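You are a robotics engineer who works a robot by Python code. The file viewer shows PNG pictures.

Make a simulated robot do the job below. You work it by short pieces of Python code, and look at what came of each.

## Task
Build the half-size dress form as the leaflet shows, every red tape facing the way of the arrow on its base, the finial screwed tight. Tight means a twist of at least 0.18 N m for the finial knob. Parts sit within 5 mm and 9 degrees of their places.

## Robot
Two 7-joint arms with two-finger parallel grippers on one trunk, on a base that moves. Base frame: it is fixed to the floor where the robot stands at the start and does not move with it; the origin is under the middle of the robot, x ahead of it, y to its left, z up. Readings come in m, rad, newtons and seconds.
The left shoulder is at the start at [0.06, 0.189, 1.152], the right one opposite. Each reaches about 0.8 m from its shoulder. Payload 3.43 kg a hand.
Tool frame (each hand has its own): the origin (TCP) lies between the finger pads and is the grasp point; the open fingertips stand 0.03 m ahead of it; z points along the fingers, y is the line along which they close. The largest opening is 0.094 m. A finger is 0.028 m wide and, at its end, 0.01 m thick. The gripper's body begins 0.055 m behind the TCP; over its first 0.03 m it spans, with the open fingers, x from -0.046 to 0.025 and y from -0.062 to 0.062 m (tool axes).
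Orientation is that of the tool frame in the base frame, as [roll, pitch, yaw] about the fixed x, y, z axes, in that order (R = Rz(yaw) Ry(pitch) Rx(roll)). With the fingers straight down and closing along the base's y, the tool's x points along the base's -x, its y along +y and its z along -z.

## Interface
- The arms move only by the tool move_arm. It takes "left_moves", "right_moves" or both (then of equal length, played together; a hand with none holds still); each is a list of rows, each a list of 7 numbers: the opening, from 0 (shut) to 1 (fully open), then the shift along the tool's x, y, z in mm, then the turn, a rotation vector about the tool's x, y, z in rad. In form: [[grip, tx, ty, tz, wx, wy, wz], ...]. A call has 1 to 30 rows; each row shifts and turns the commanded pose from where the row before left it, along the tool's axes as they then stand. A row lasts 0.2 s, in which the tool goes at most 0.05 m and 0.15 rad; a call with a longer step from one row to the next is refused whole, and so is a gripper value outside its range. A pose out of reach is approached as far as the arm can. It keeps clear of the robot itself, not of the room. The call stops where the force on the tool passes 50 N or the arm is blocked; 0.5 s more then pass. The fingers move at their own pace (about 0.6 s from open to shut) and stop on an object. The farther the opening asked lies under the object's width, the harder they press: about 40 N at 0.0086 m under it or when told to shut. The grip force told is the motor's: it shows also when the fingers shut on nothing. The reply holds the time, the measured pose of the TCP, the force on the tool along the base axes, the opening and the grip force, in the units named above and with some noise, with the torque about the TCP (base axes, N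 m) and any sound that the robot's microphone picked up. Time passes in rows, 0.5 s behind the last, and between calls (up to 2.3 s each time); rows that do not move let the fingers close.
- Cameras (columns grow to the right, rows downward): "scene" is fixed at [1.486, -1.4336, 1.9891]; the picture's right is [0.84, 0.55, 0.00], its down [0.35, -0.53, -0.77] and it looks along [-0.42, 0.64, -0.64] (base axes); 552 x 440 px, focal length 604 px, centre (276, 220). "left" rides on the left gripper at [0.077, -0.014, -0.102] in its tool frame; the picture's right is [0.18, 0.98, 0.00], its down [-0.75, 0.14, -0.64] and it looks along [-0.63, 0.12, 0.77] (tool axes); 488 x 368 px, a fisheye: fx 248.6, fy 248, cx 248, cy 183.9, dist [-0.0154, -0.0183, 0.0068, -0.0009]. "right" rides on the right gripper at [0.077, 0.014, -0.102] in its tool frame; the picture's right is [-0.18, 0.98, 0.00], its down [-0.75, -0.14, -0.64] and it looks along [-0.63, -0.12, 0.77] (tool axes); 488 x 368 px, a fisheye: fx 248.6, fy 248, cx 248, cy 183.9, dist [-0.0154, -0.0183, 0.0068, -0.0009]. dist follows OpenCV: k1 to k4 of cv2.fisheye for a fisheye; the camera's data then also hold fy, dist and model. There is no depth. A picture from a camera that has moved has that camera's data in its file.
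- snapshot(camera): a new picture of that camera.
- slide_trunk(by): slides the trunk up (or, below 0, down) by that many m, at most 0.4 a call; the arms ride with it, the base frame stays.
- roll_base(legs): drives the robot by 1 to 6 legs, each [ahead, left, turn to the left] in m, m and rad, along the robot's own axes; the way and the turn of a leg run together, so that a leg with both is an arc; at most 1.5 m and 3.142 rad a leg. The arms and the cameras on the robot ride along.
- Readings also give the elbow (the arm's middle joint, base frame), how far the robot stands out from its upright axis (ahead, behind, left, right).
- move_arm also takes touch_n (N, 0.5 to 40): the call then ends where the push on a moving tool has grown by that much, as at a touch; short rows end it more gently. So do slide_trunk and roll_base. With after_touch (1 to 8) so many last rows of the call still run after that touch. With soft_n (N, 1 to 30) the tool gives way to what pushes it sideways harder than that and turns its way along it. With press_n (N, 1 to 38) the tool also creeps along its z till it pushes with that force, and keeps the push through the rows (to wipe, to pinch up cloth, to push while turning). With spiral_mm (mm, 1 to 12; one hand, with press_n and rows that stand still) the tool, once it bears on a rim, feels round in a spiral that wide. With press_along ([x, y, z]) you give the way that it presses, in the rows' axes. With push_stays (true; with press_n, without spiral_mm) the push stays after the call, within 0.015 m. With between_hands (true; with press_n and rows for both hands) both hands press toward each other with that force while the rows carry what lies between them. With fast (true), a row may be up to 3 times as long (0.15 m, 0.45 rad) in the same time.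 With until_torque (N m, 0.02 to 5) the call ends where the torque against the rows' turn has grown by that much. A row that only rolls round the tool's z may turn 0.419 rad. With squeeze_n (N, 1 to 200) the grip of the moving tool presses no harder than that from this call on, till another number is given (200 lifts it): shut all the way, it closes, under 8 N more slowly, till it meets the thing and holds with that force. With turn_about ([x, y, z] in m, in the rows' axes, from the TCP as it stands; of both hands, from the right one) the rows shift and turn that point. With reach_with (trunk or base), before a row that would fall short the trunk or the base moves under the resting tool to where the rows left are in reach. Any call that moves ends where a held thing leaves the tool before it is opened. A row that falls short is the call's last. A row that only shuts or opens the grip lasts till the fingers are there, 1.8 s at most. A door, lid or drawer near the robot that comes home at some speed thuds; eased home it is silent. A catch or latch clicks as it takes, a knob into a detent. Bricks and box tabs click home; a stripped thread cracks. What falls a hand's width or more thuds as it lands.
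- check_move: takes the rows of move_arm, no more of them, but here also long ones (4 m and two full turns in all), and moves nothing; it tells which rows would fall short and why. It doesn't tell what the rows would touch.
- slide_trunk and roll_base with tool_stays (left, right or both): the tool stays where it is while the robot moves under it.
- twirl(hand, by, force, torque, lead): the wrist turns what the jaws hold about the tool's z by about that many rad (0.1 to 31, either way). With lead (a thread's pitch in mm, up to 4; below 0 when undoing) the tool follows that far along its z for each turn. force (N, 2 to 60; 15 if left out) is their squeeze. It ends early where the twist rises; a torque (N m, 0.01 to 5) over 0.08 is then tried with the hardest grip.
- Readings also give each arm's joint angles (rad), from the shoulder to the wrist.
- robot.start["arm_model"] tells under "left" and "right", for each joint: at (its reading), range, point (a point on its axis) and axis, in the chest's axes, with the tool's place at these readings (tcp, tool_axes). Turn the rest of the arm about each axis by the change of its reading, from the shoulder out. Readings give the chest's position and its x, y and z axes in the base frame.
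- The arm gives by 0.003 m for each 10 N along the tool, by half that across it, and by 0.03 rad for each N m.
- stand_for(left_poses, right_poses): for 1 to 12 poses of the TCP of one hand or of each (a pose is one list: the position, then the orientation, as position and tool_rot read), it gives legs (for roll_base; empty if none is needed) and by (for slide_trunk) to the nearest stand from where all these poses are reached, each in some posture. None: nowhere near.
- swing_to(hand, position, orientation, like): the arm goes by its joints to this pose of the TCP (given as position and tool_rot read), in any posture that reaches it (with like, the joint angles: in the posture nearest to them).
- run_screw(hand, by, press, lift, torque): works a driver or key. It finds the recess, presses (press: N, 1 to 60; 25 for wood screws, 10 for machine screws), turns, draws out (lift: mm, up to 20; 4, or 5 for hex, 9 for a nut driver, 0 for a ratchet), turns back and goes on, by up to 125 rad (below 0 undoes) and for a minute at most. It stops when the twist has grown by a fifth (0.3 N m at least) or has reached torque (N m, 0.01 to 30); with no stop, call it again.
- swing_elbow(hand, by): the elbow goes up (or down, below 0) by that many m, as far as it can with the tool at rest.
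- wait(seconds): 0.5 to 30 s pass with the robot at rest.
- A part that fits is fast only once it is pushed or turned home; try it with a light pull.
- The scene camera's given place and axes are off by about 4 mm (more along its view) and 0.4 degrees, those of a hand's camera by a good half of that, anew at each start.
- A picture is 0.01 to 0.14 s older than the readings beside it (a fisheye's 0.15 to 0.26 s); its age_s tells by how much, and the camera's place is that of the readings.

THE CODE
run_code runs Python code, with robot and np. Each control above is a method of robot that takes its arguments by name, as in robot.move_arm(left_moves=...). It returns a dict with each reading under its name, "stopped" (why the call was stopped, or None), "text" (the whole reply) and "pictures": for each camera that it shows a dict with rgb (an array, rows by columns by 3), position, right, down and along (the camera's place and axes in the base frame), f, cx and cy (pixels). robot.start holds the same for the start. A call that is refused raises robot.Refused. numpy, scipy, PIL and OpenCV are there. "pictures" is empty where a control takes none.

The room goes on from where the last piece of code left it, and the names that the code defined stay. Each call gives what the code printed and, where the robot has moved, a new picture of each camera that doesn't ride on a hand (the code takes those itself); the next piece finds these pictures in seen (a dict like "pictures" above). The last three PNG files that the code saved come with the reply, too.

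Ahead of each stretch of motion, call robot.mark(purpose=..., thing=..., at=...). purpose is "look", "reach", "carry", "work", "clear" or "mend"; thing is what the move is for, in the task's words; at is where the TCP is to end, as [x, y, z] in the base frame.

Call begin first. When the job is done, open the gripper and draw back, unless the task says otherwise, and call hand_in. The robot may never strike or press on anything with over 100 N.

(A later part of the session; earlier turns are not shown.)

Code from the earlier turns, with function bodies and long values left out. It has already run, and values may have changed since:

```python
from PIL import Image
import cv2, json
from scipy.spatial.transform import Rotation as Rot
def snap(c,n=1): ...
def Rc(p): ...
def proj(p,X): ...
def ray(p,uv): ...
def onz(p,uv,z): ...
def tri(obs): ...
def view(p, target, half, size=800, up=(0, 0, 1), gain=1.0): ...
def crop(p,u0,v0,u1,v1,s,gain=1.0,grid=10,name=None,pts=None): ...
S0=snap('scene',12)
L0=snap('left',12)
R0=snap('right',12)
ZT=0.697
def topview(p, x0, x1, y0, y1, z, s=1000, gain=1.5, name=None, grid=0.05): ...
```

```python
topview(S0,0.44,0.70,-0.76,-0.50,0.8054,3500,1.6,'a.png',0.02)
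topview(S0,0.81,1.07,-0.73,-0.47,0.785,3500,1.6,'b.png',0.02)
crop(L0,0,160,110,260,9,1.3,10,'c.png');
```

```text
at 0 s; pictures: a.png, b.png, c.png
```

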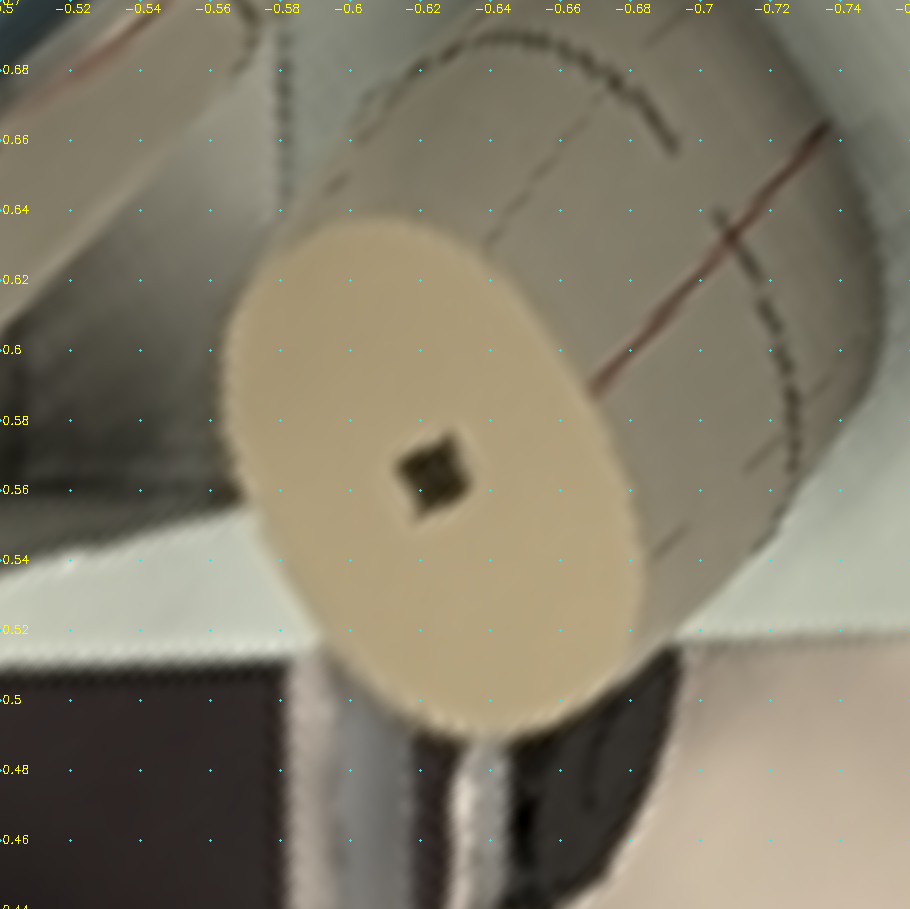

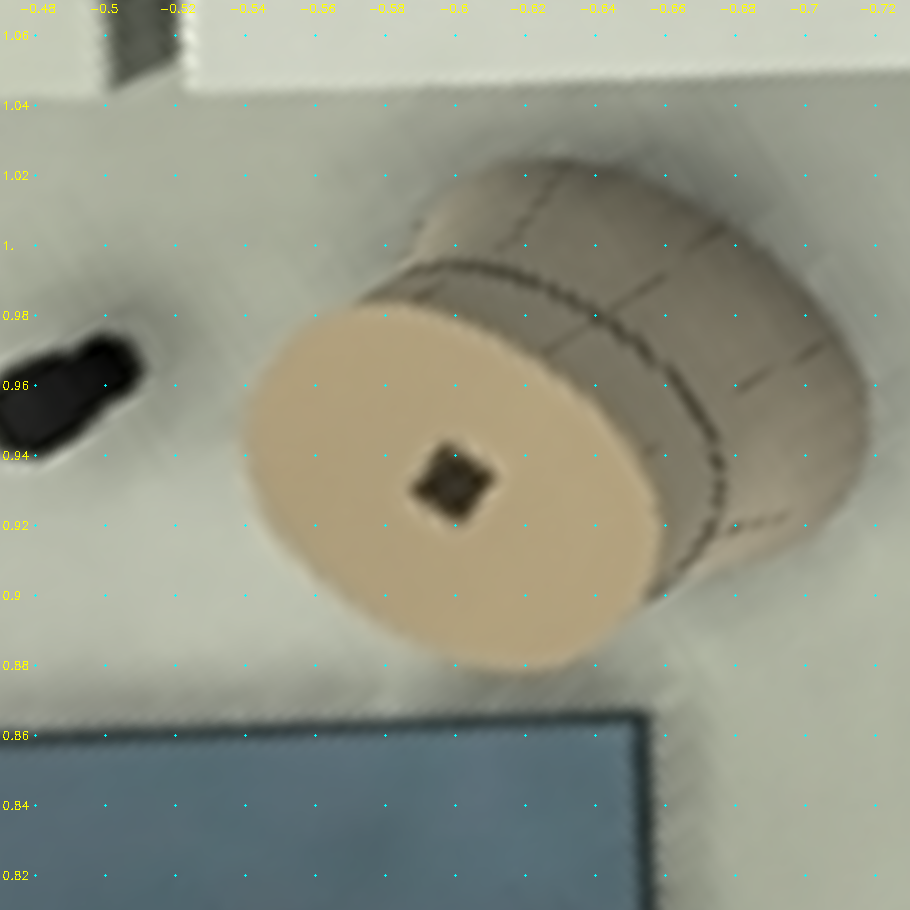

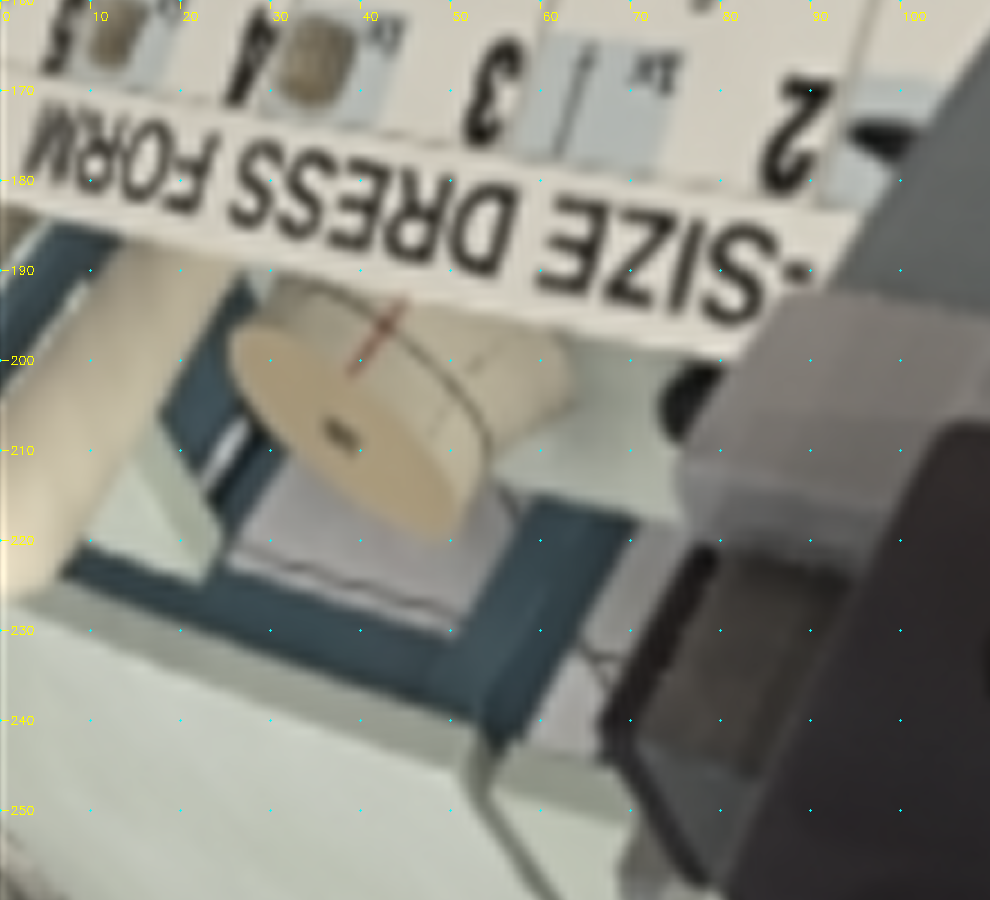

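```python
crop(S0,60,0,290,300,4,1.8,20,'a.png');
topview(R0,-0.2,1.0,-1.3,0.9,0.0,550,1.3,'b.png',0.1)
print(tri([(S0,(274.3,332)),(L0,(37.8,208.5))]))
crop(R0,0,0,488,260,2.6,1.3,20,'c.png');
```

```text
(array([ 0.9289, -0.5937,  0.7772]), [array([ 0.3, -0. ]), array([-0.1, -0.1])])
at 0 s; pictures: a.png, b.png, c.png
```

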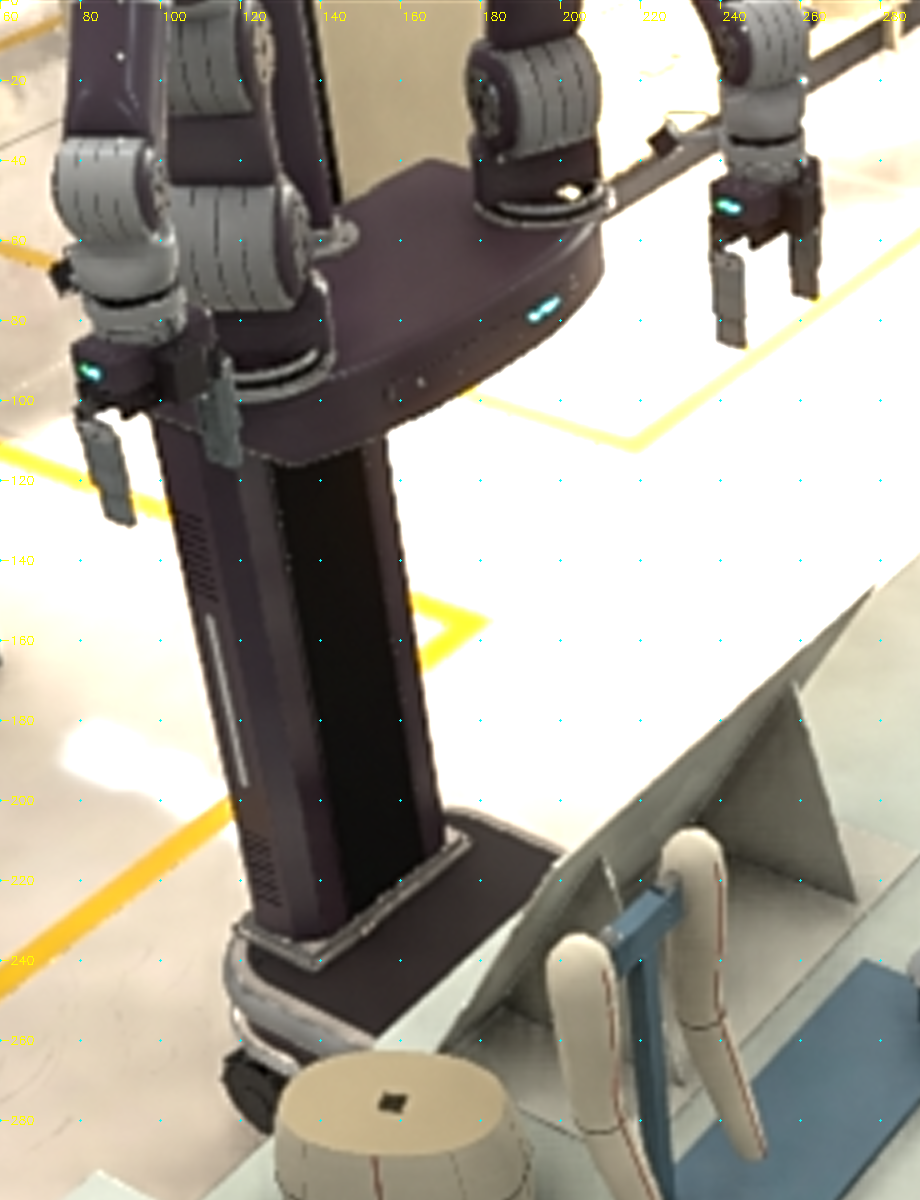

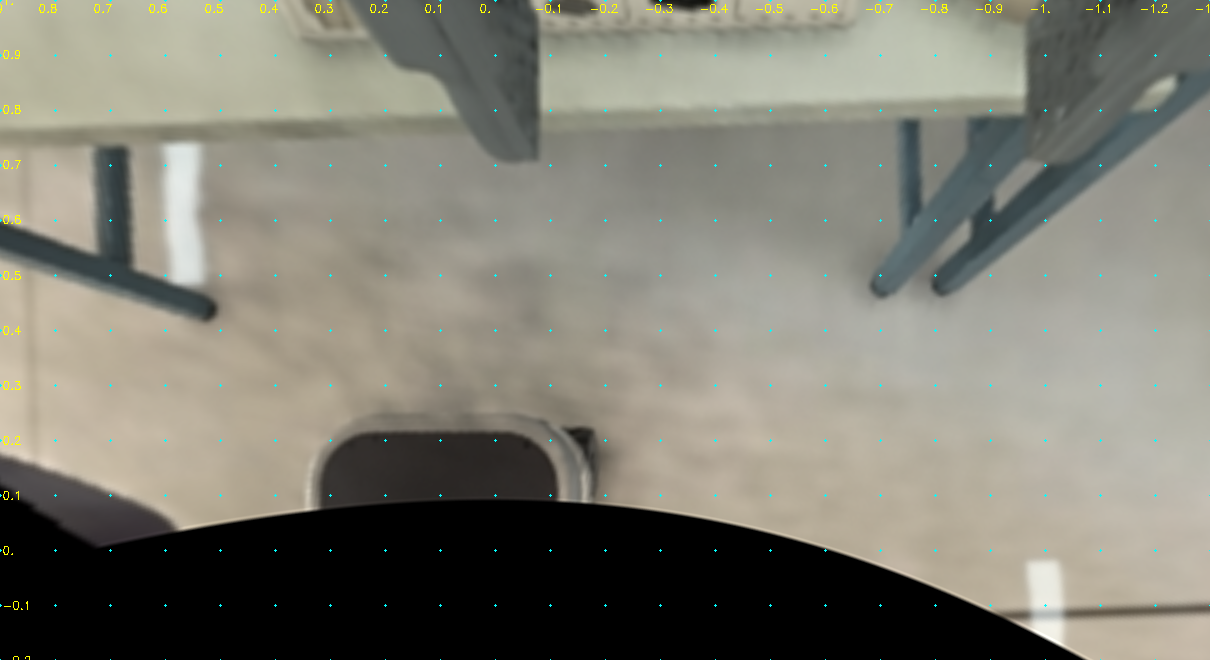

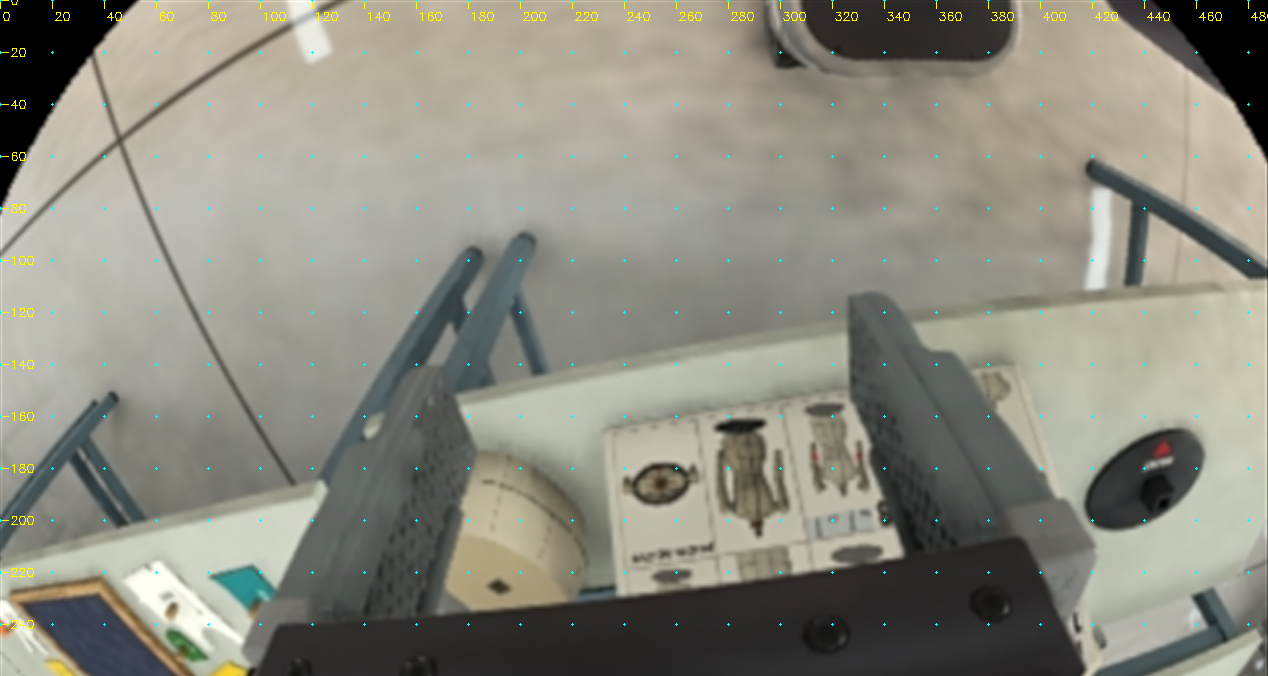

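```python
def ony(p,uv,y):
    d=ray(p,uv); return p['position']+d*(y-p['position'][1])/d[1]
for z in [.2,.25,.3,.35]: print('col',z,onz(S0,(139.5,242),z),onz(S0,(177,210.5),z),onz(S0,(118.5,232),z))
print('chest front',ony(S0,(178,85),0),ony(S0,(181,96),0))
print('leaf top',ony(S0,(279.5,145.5),-0.085),ony(S0,(197,217),-0.5))
print('side table',[onz(S0,(86,293.5),z) for z in (.70,.73,.76)])
print(tri([(S0,(86,293.5)),(R0,(124,185.5))]))
AM=robot.start['arm_model']
def fk_chest(h,q,full=False):
    m=AM[h];T=np.eye(4);pts=[];axs=[]
    for i in range(7):
        a=np.array(m['axis'][i]);a=a/np.linalg.norm(a);pt=np.array(m['point'][i])
        pts.append(T[:3,:3]@pt+T[:3,3]);axs.append(T[:3,:3]@a)
        R=Rot.from_rotvec(a*(q[i]-m['at'][i])).as_matrix();A=np.eye(4);A[:3,:3]=R;A[:3,3]=pt-R@pt
        T=T@A
    p=T[:3,:3]@np.array(m['tcp'])+T[:3,3];R=T[:3,:3]@np.array(m['tool_axes']).T
    return (p,R,np.array(pts),np.array(axs)) if full else (p,R)
def ik_chest(h,p,R,q0,it=100):
    q=np.array(q0,float);rg=np.array(AM[h]['range'])
    for k in range(it):
        pc,Rr,pts,axs=fk_chest(h,q,True)
        e=np.r_[p-pc,0.3*Rot.from_matrix(R@Rr.T).as_rotvec()]
        if np.linalg.norm(e)<2e-4: break
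        J=np.vstack([np.cross(axs,pc-pts).T,0.3*axs.T])
        free=np.ones(7,bool)
        for _ in range(3):
            Jf=J*free;dq=Jf.T@np.linalg.solve(Jf@Jf.T+1e-4*np.eye(6),e)
            bad=((q<=rg[:,0]+1e-6)&(dq<0))|((q>=rg[:,1]-1e-6)&(dq>0))
            if not (bad&free).any(): break
            free&=~bad
        dq*=min(1,0.3/np.abs(dq).max());q=np.clip(q+dq,rg[:,0],rg[:,1])
    return q,np.linalg.norm(e)
for h in ('left','right'): print(fk_chest(h,robot.start[h+'_joint angles']))
import inspect
print([m for m in dir(robot) if not m.startswith('_')])
```

```text
col 0.2 [-0.1181 -0.0972  0.2   ] [-0.125   0.1649  0.2   ] [-0.2445 -0.0992  0.2   ]
col 0.25 [-0.0733 -0.1345  0.25  ] [-0.08    0.1202  0.25  ] [-0.1961 -0.1365  0.25  ]
col 0.3 [-0.0285 -0.1719  0.3   ] [-0.035   0.0755  0.3   ] [-0.1478 -0.1738  0.3   ]
col 0.35 [ 0.0164 -0.2092  0.35  ] [0.0101 0.0308 0.35  ] [-0.0994 -0.2111  0.35  ]
chest front [0.1288 0.     0.9918] [0.1372 0.     0.9512]
leaf top [ 0.6117 -0.085   0.9562] [ 0.6167 -0.5     0.9534]
side table [array([ 0.3561, -0.7224,  0.7   ]), array([ 0.3824, -0.7389,  0.73  ]), array([ 0.4087, -0.7555,  0.76  ])]
(array([ 0.4246, -0.7665,  0.7788]), [array([-0.3,  0. ]), array([0.3, 0.1])])
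(array([ 0.4075,  0.0586, -0.0491]), array([[-1.    , -0.001 , -0.0016],
       [-0.001 ,  1.    ,  0.0001],
       [ 0.0016,  0.0001, -1.    ]]))
(array([ 0.1985, -0.4092, -0.0454]), array([[-1.    ,  0.0001, -0.0005],
       [ 0.0001,  1.    ,  0.0011],
       [ 0.0005,  0.0011, -1.    ]]))
['Refused', 'start']
at 0 s; pictures: none, as the robot has not moved
```

```python
ST={'r':robot.start}
LOG=[]
def upd(r,show=True):
    ST['r']=r;LOG.append({k:v for k,v in r.items() if k!='pictures'})
    if show: print(r['text'])
    return r
def Rm(rpy): return Rot.from_euler('xyz',rpy).as_matrix()
def rpy(R): return Rot.from_matrix(R).as_euler('xyz')
def pose(h,r=None):
    r=r or ST['r']; return np.array(r[h+'_position'],float),Rm(r[h+'_tool_rot'])
def Rz(a): return Rot.from_euler('z',a,degrees=True).as_matrix()
RD=np.array([[-1,0,0],[0,1,0],[0,0,-1.]])
def down(yaw): return Rz(yaw)@RD
PICS={}
def keep(name,c,n=8):
    p=snap(c,n)
    if c!='scene':
        p['hand']=c
    p['state']={k:v for k,v in ST['r'].items() if k not in('pictures','text','arm_model')}
    PICS[name]=p;return p
for n,p,c in (('S0',S0,None),('L0',L0,'left'),('R0',R0,'right')):
    PICS[n]=p
    if c: p['hand']=c
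robot.mark(purpose='reach',thing='pole',at=[0.785,-0.245,0.97])
r=upd(robot.roll_base(legs=[[0.35,-0.12,0]]))
L1=keep('L1','left');R1=keep('R1','right');S1=keep('S1','scene')
crop(L1,0,0,488,260,2.6,1.3,20,'a.png');crop(R1,0,0,488,260,2.6,1.3,20,'b.png');
```

```text
time: 2.8
left_position: [0.7615, -0.0633, 1.1022]
left_tool_rot: [3.138, -0.003, -3.14]
left_ft_force: [-0.7, 0.8, -0.6]
left_ft_torque: [0.02, 0.04, 0.0]
left_finger_gap: 0.0941
left_finger_force: 0.1
left_joint angles: [-0.361, 0.216, 0.22, 1.751, 0.0, 0.955, 0.361]
left_elbow: [0.5325, 0.02, 1.4382]
right_position: [0.5529, -0.5303, 1.1053]
right_tool_rot: [3.141, -0.002, -3.14]
right_ft_force: [0.6, 0.1, -0.7]
right_ft_torque: [0.02, 0.07, -0.01]
right_finger_gap: 0.0939
right_finger_force: 0.2
right_joint angles: [1.007, 0.021, -0.007, 2.302, 0.0, 0.827, -1.007]
right_elbow: [0.4362, -0.3412, 1.4728]
trunk travel left (down, up): [-0.724, 0.266]
robot x, y, heading: [0.3488, -0.1199, 0.001]
stands out: [0.461, 0.236, 0.272, 0.474]
chest position: [0.3525, -0.1201, 1.1512]
chest axes: [[1.0, 0.0014, -0.0016], [-0.0014, 1.0, 0.0011], [0.0016, -0.0011, 1.0]]
at 3 s; pictures: scene, a.png, b.png
```

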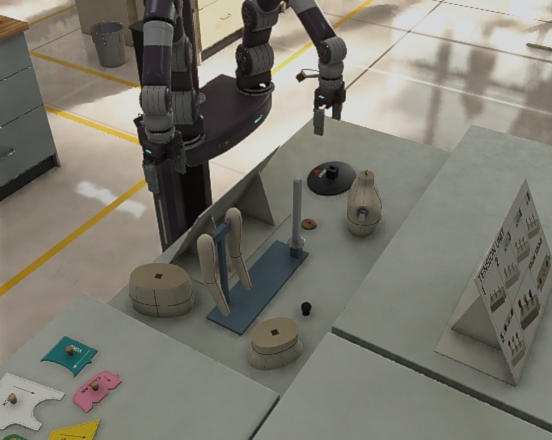

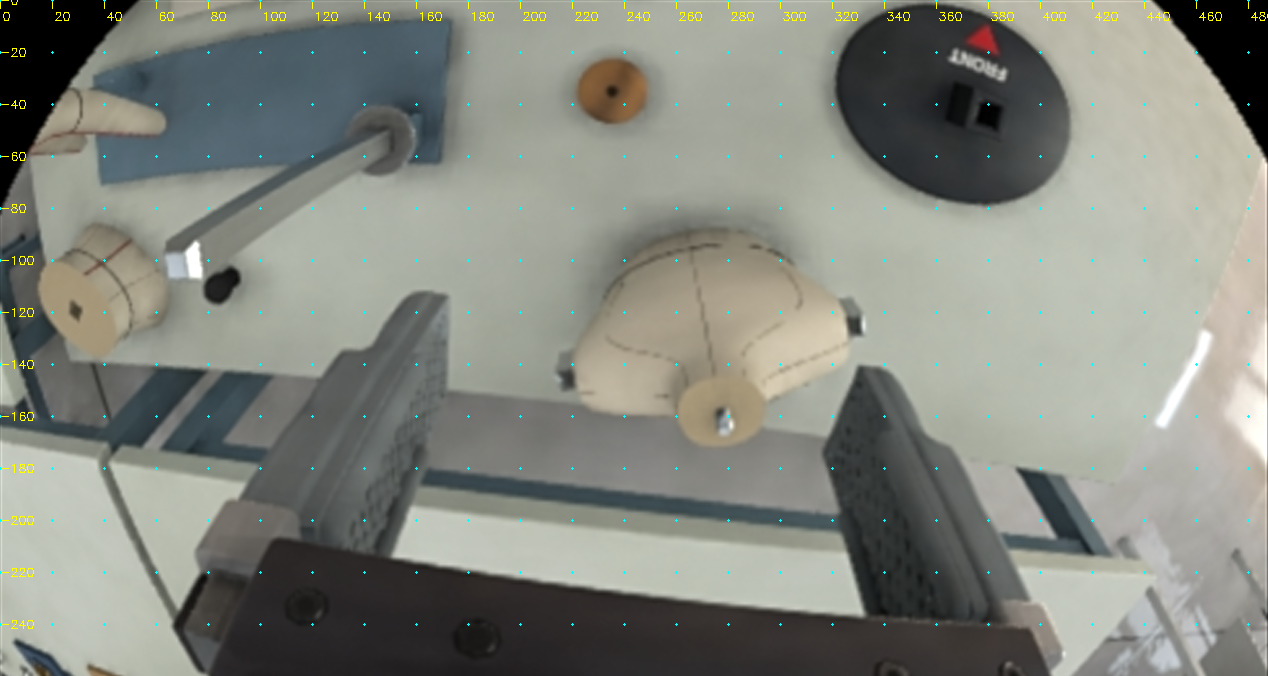

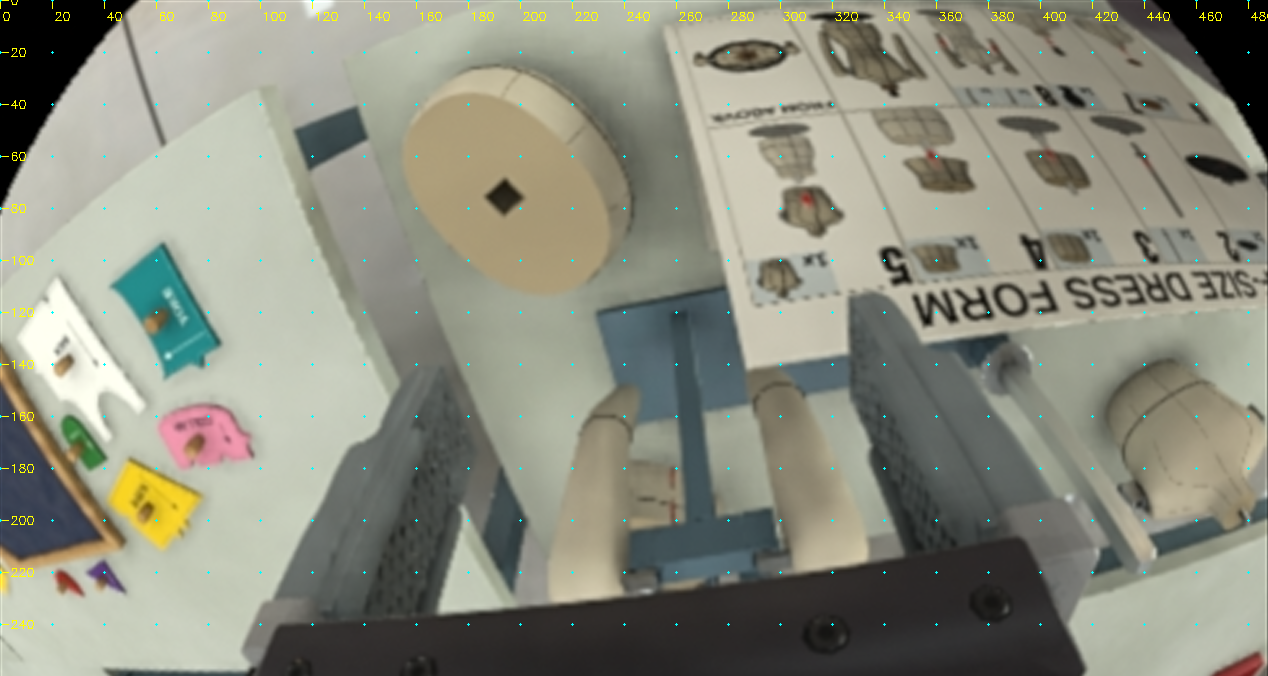

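```python
crop(L1,55,30,175,125,9,1.2,10,'a.png');
crop(L1,345,0,415,70,14,2.2,10,'b.png');
Image.fromarray(view(R1,(0.55,-0.33,0.84),0.24,1100,up=(0.5,0,0.86),gain=1.3)).save('c.png')
```

```text
at 3 s; pictures: a.png, b.png, c.png
```

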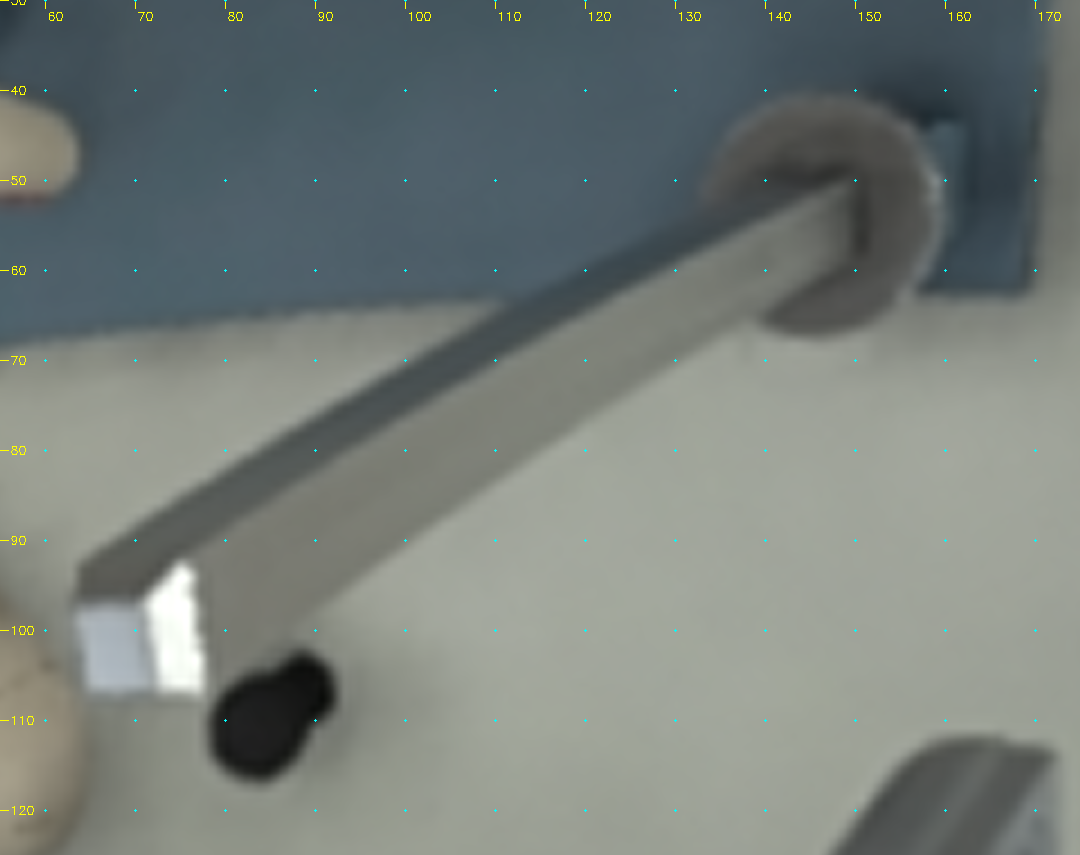

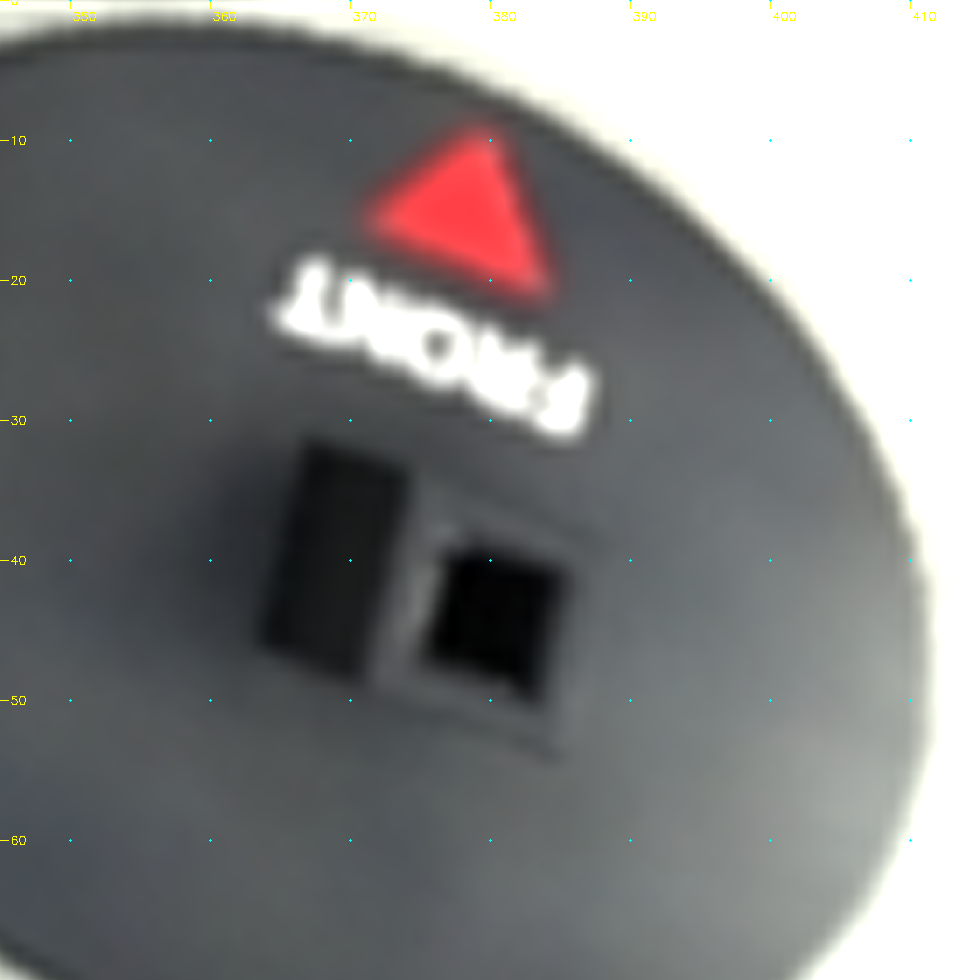

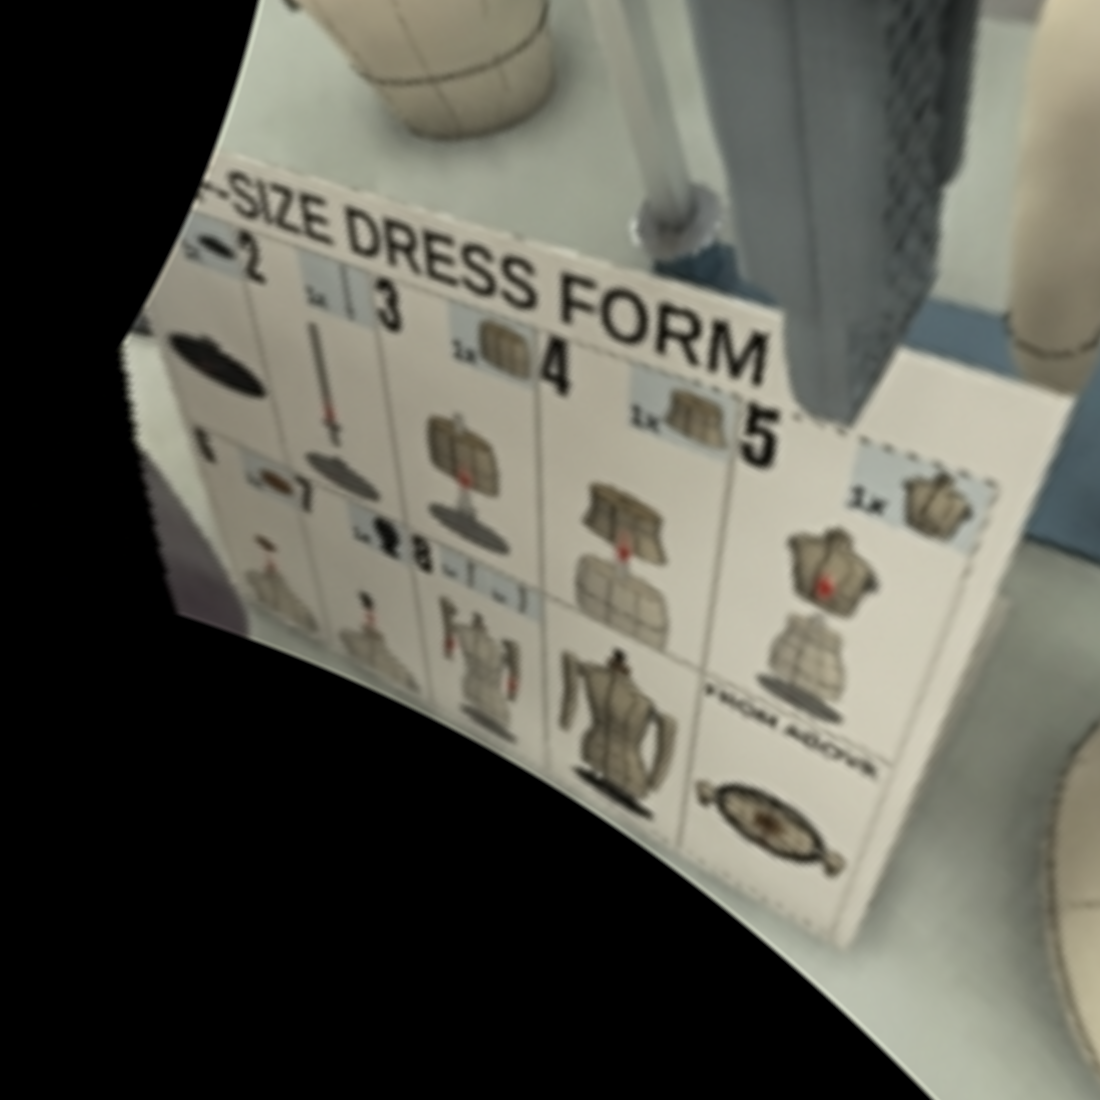

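```python
def sheet(items,name,half=12,s=12,gain=1.4,cols=4):
    tiles=[]
    for it in items:
        p,uv=it[0],it[1]; g=it[2] if len(it)>2 else gain
        u0=int(round(uv[0]))-half;v0=int(round(uv[1]))-half
        t=crop(p,u0,v0,u0+2*half,v0+2*half,s,g,5 if half<=15 else 10,pts=[uv]);tiles.append(t)
    while len(tiles)%cols: tiles.append(np.zeros_like(tiles[0]))
    Image.fromarray(np.vstack([np.hstack(tiles[i:i+cols]) for i in range(0,len(tiles),cols)])).save(name)
sheet([(S1,(297,178)),(R1,(438,216)),(L1,(67.5,102)),(L1,(235.3,35)),
       (R1,(194,75.7)),(L1,(29,119.3)),(L1,(278.5,161)),(S1,(366,171)),
       (R1,(229.5,119.5)),(L1,(172,8)),(L1,(169,62.5)),(L1,(39,70.5)),
       (S1,(206,317)),(S1,(240.5,333.5)),(S1,(308,253)),(S1,(276,240))],'a.png')
sheet([(R0,(445.3,192)),(R0,(447,172),2),(R1,(476,203)),(R1,(388,141)),(S1,(295.7,242)),(L1,(146,54)),(L1,(83,111)),(S1,(305.7,306))],'b.png')
```

```text
at 3 s; pictures: a.png, b.png
```

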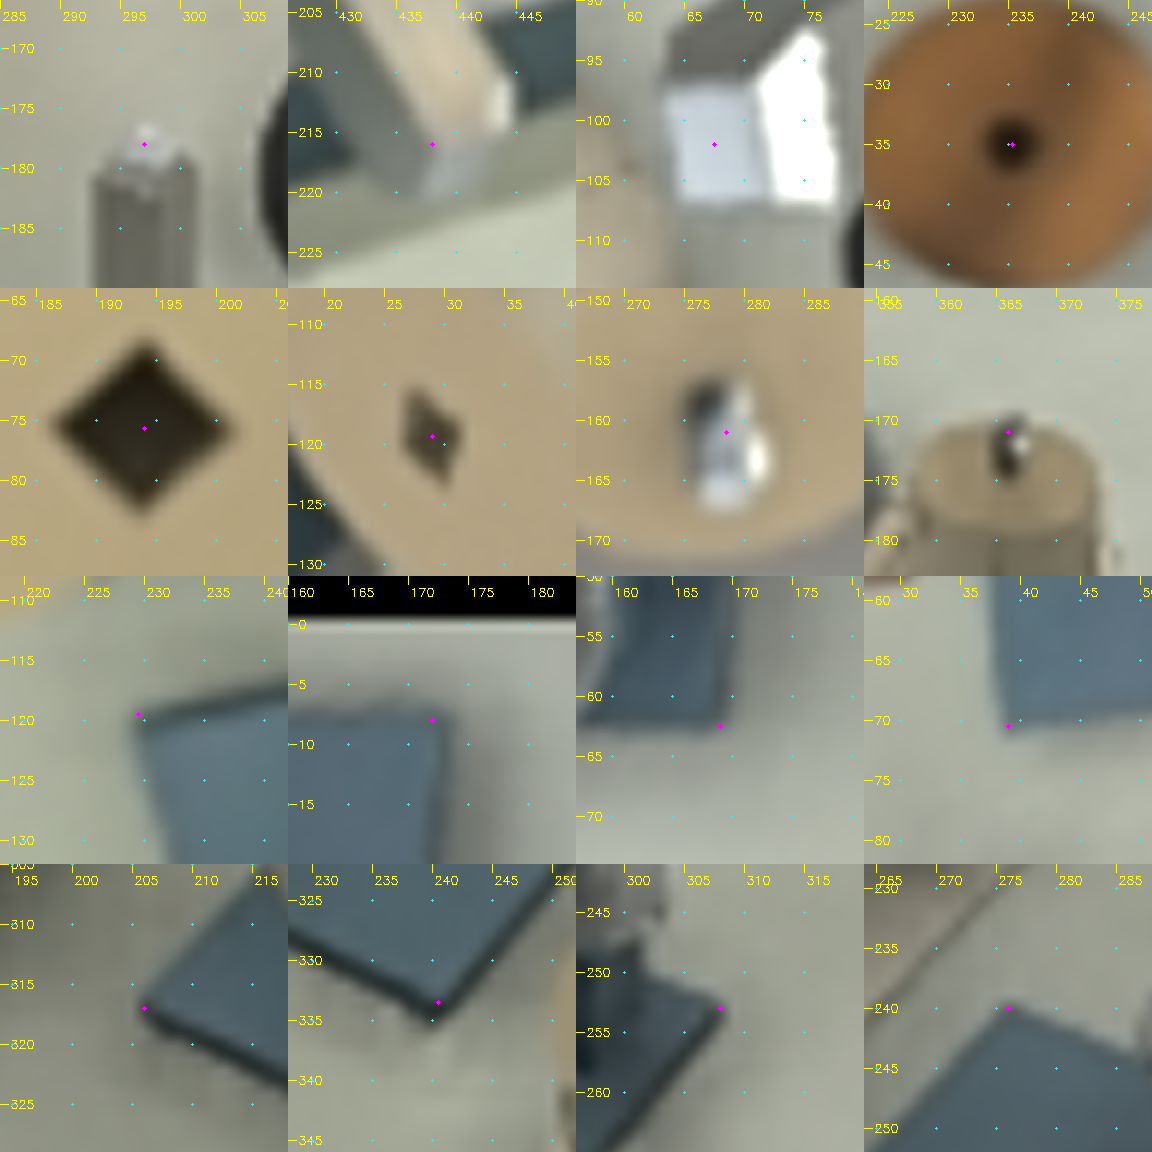

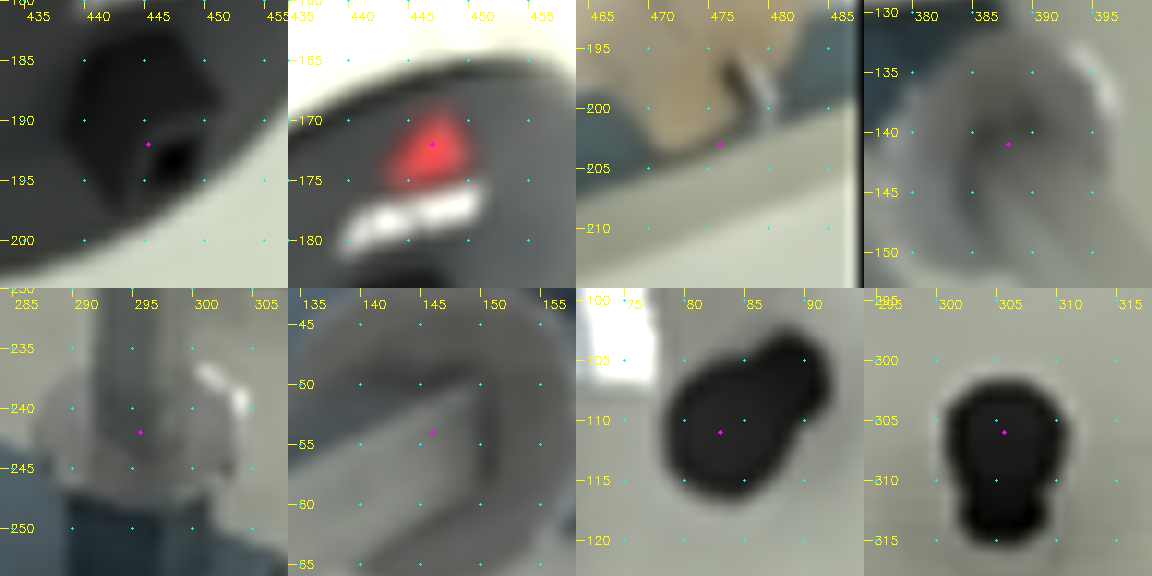

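```python
from scipy.optimize import least_squares
OBS={
'socket':{'S0':(332.2,167.8),'L0':(279.3,174.7),'L1':(380.3,44.2),'R0':(447.4,193.6)},
'arrow':{'S0':(316.3,171.2),'L0':(282.7,144.8),'L1':(378.2,15.3),'R0':(446.8,173.0)},
'cap':{'S0':(308.7,222.1),'L0':(168,170.5),'L1':(235.1,35.0)},
'hip':{'S0':(158,275.7),'R0':(191.7,225.5),'R1':(193.8,75.7)},
'waist':{'S0':(274.3,332),'L0':(37.8,208.5),'L1':(28.9,119.3)},
'poletop':{'S0':(297.2,177.8),'R1':(439.8,218.0),'L1':(67.8,102.1)},
'stud':{'S0':(366,170.2),'L1':(277.9,166),'R1':(480,201)},
'rack1':{'S0':(205.8,316.5),'R1':(229.3,120.8)},
'rack2':{'S0':(240.3,332.8),'L1':(38.7,70.8)},
'rack3':{'S0':(308.3,252.5),'L1':(168.6,62.7)},
'rack4':{'S0':(275.8,239.5),'L1':(172.5,7.5)},
'finial':{'S0':(305.7,306.3),'L1':(82.9,111.3)},
}
CAL={c:np.zeros(6) for c in('scene','left','right')}
def corr(p,c6,e6=None):
    q=dict(p);R=Rc(p);d=c6 if e6 is None else c6+e6
    q['position']=p['position']+R@d[:3];R2=R@Rot.from_rotvec(d[3:]).as_matrix()
    q['right'],q['down'],q['along']=R2.T;return q
def C(p): return corr(p,CAL[p.get('hand','scene')])
PT={}
def bundle(show=True,extra=None):
    names=list(OBS);pn=sorted({k for o in OBS.values() for k in o if 'hand' in PICS[k]})
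    X0=[PT[n] if n in PT else tri([(PICS[k],uv) for k,uv in OBS[n].items()])[0] for n in names]
    x0=np.r_[CAL['scene'],CAL['left'],CAL['right'],np.zeros(6*len(pn)),np.ravel(X0)]
    def un(x):
        cal=dict(zip(('scene','left','right'),x[:18].reshape(3,6)));e=dict(zip(pn,x[18:18+6*len(pn)].reshape(-1,6)))
        return cal,e,dict(zip(names,x[18+6*len(pn):].reshape(-1,3)))
    def res(x,rep=False):
        cal,e,X=un(x);o=[]
        o+=list(cal['scene']/np.r_[.003,.003,.006,[.005]*3])
        for h in('left','right'): o+=list(cal[h]/np.r_[.002,.002,.003,[.003]*3])
        for k in pn: o+=list(e[k]/np.r_[[.0004]*3,[.001]*3])
        cp={k:corr(PICS[k],cal[PICS[k].get('hand','scene')],e.get(k)) for k in {k for o_ in OBS.values() for k in o_}}
        for n in names:
            rr={k:proj(cp[k],X[n])-np.array(uv[:2]) for k,uv in OBS[n].items()}
            for k,v in rr.items(): o+=list(v/(OBS[n][k][2] if len(OBS[n][k])>2 else 0.3))
            if rep: print(n,X[n],{k:tuple(np.round(v,1).tolist()) for k,v in rr.items()})
        if extra: o+=list(extra(cal,X))
        return np.array(o)
    s=least_squares(res,x0,x_scale=0.001,loss='soft_l1',f_scale=2)
    cal,e,X=un(s.x);CAL.update(cal);PT.update(X)
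    if show:
        res(s.x,True);print(CAL)
bundle()
```

```text
socket [0.6658 0.1784 0.7495] {'S0': (-0.1, 0.0), 'L0': (-0.0, 0.1), 'L1': (-0.0, 0.0), 'R0': (0.0, -0.1)}
arrow [0.6043 0.1737 0.7148] {'S0': (0.1, -0.2), 'L0': (-0.1, -0.1), 'L1': (0.0, 0.1), 'R0': (-0.0, -0.1)}
cap [ 0.7312 -0.0924  0.712 ] {'S0': (-0.1, 0.2), 'L0': (-0.2, 0.1), 'L1': (0.2, -0.0)}
hip [ 0.5604 -0.6222  0.8093] {'S0': (0.0, 0.1), 'R0': (0.2, 0.1), 'R1': (-0.1, -0.1)}
waist [ 0.9252 -0.5912  0.7799] {'S0': (-0.1, -0.0), 'L0': (0.1, -0.1), 'L1': (-0.0, 0.1)}
poletop [ 0.7763 -0.2483  1.0023] {'S0': (0.1, 0.2), 'R1': (0.2, -0.2), 'L1': (-0.1, 0.1)}
stud [0.8742 0.0013 0.9229] {'S0': (0.3, -0.3), 'L1': (0.1, -0.4), 'R1': (-0.4, 0.6)}
rack1 [ 0.7009 -0.5997  0.7074] {'S0': (-0.0, 0.0), 'R1': (0.0, 0.0)}
rack2 [ 0.8173 -0.595   0.7094] {'S0': (0.1, 0.0), 'L1': (-0.1, -0.1)}
rack3 [ 0.8048 -0.2175  0.7094] {'S0': (-0.2, 0.0), 'L1': (0.0, 0.1)}
rack4 [ 0.6863 -0.2222  0.7097] {'S0': (-0.1, -0.0), 'L1': (0.0, 0.0)}
finial [ 0.924  -0.431   0.7295] {'S0': (-0.1, 0.0), 'L1': (0.1, 0.1)}
{'scene': array([ 0.    ,  0.001 , -0.0048,  0.0043, -0.0007, -0.0005]), 'left': array([-0.0002, -0.0009, -0.0004, -0.0005, -0.0011, -0.0005]), 'right': array([ 0.0009,  0.0004, -0.0005, -0.0002, -0.0007,  0.0003])}
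at 3 s; pictures: none, as the robot has not moved
```

```python
def tv(p,c,z,half=0.03,s=8000,gain=1.5,grid=0.01,polys=None):
    o=topview(C(p),c[0]-half,c[0]+half,c[1]-half,c[1]+half,z,s,gain,None,grid)
    for pl in polys or []:
        q=np.array([[(c[1]+half-y)*s,(c[0]+half-x)*s] for x,y in np.array(pl)[:,:2]])
        cv2.polylines(o,[np.round(q*16).astype(np.int32)],True,(255,0,255),1,cv2.LINE_AA,4)
    n=int(2*half*s)-1
    return o[:n,:n]
def sq(c,w,yaw): return [np.array(c[:2])+(Rz(yaw)@np.array([a*w/2,b*w/2,0]))[:2] for a,b in((1,1),(1,-1),(-1,-1),(-1,1))]
def ell(c,a,b,yaw,n=72): return [np.array(c[:2])+(Rz(yaw)@np.array([a*np.cos(t),b*np.sin(t),0]))[:2] for t in np.linspace(0,2*np.pi,n,endpoint=False)]
def save(tiles,name,cols=2):
    tiles=list(tiles)
    while len(tiles)%cols: tiles.append(np.zeros_like(tiles[0]))
    Image.fromarray(np.vstack([np.hstack(tiles[i:i+cols]) for i in range(0,len(tiles),cols)])).save(name)
s_=PT['socket'];pt=PT['poletop']
save([tv(L1,s_,s_[2],gain=2.5,polys=[sq(s_,.018,4.4),sq(s_,.034,4.4)]),tv(L0,s_,s_[2],gain=2.5,polys=[sq(s_,.018,4.4),sq(s_,.034,4.4)]),
 tv(L1,pt,pt[2],gain=1.1,polys=[sq(pt,.010,1.9)]),tv(L1,pt,0.755,gain=1.5,polys=[sq(pt,.016,1.9),ell(pt,.024,.024,0)])],'a.png')
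save([tv(L1,s_,0.711,0.13,3500,1.3,0.02,polys=[ell(s_,.085,.11,4.4)])],'b.png',1)
print(tri([(C(S0),(295.6,241.6)),(C(L1),(146,54)),(C(R1),(388,141.5))]))
```

```text
(array([ 0.7755, -0.2468,  0.7642]), [array([ 0. , -0.4]), array([ 0.7, -0.5]), array([-0.7,  0.5])])
at 3 s; pictures: a.png, b.png
```

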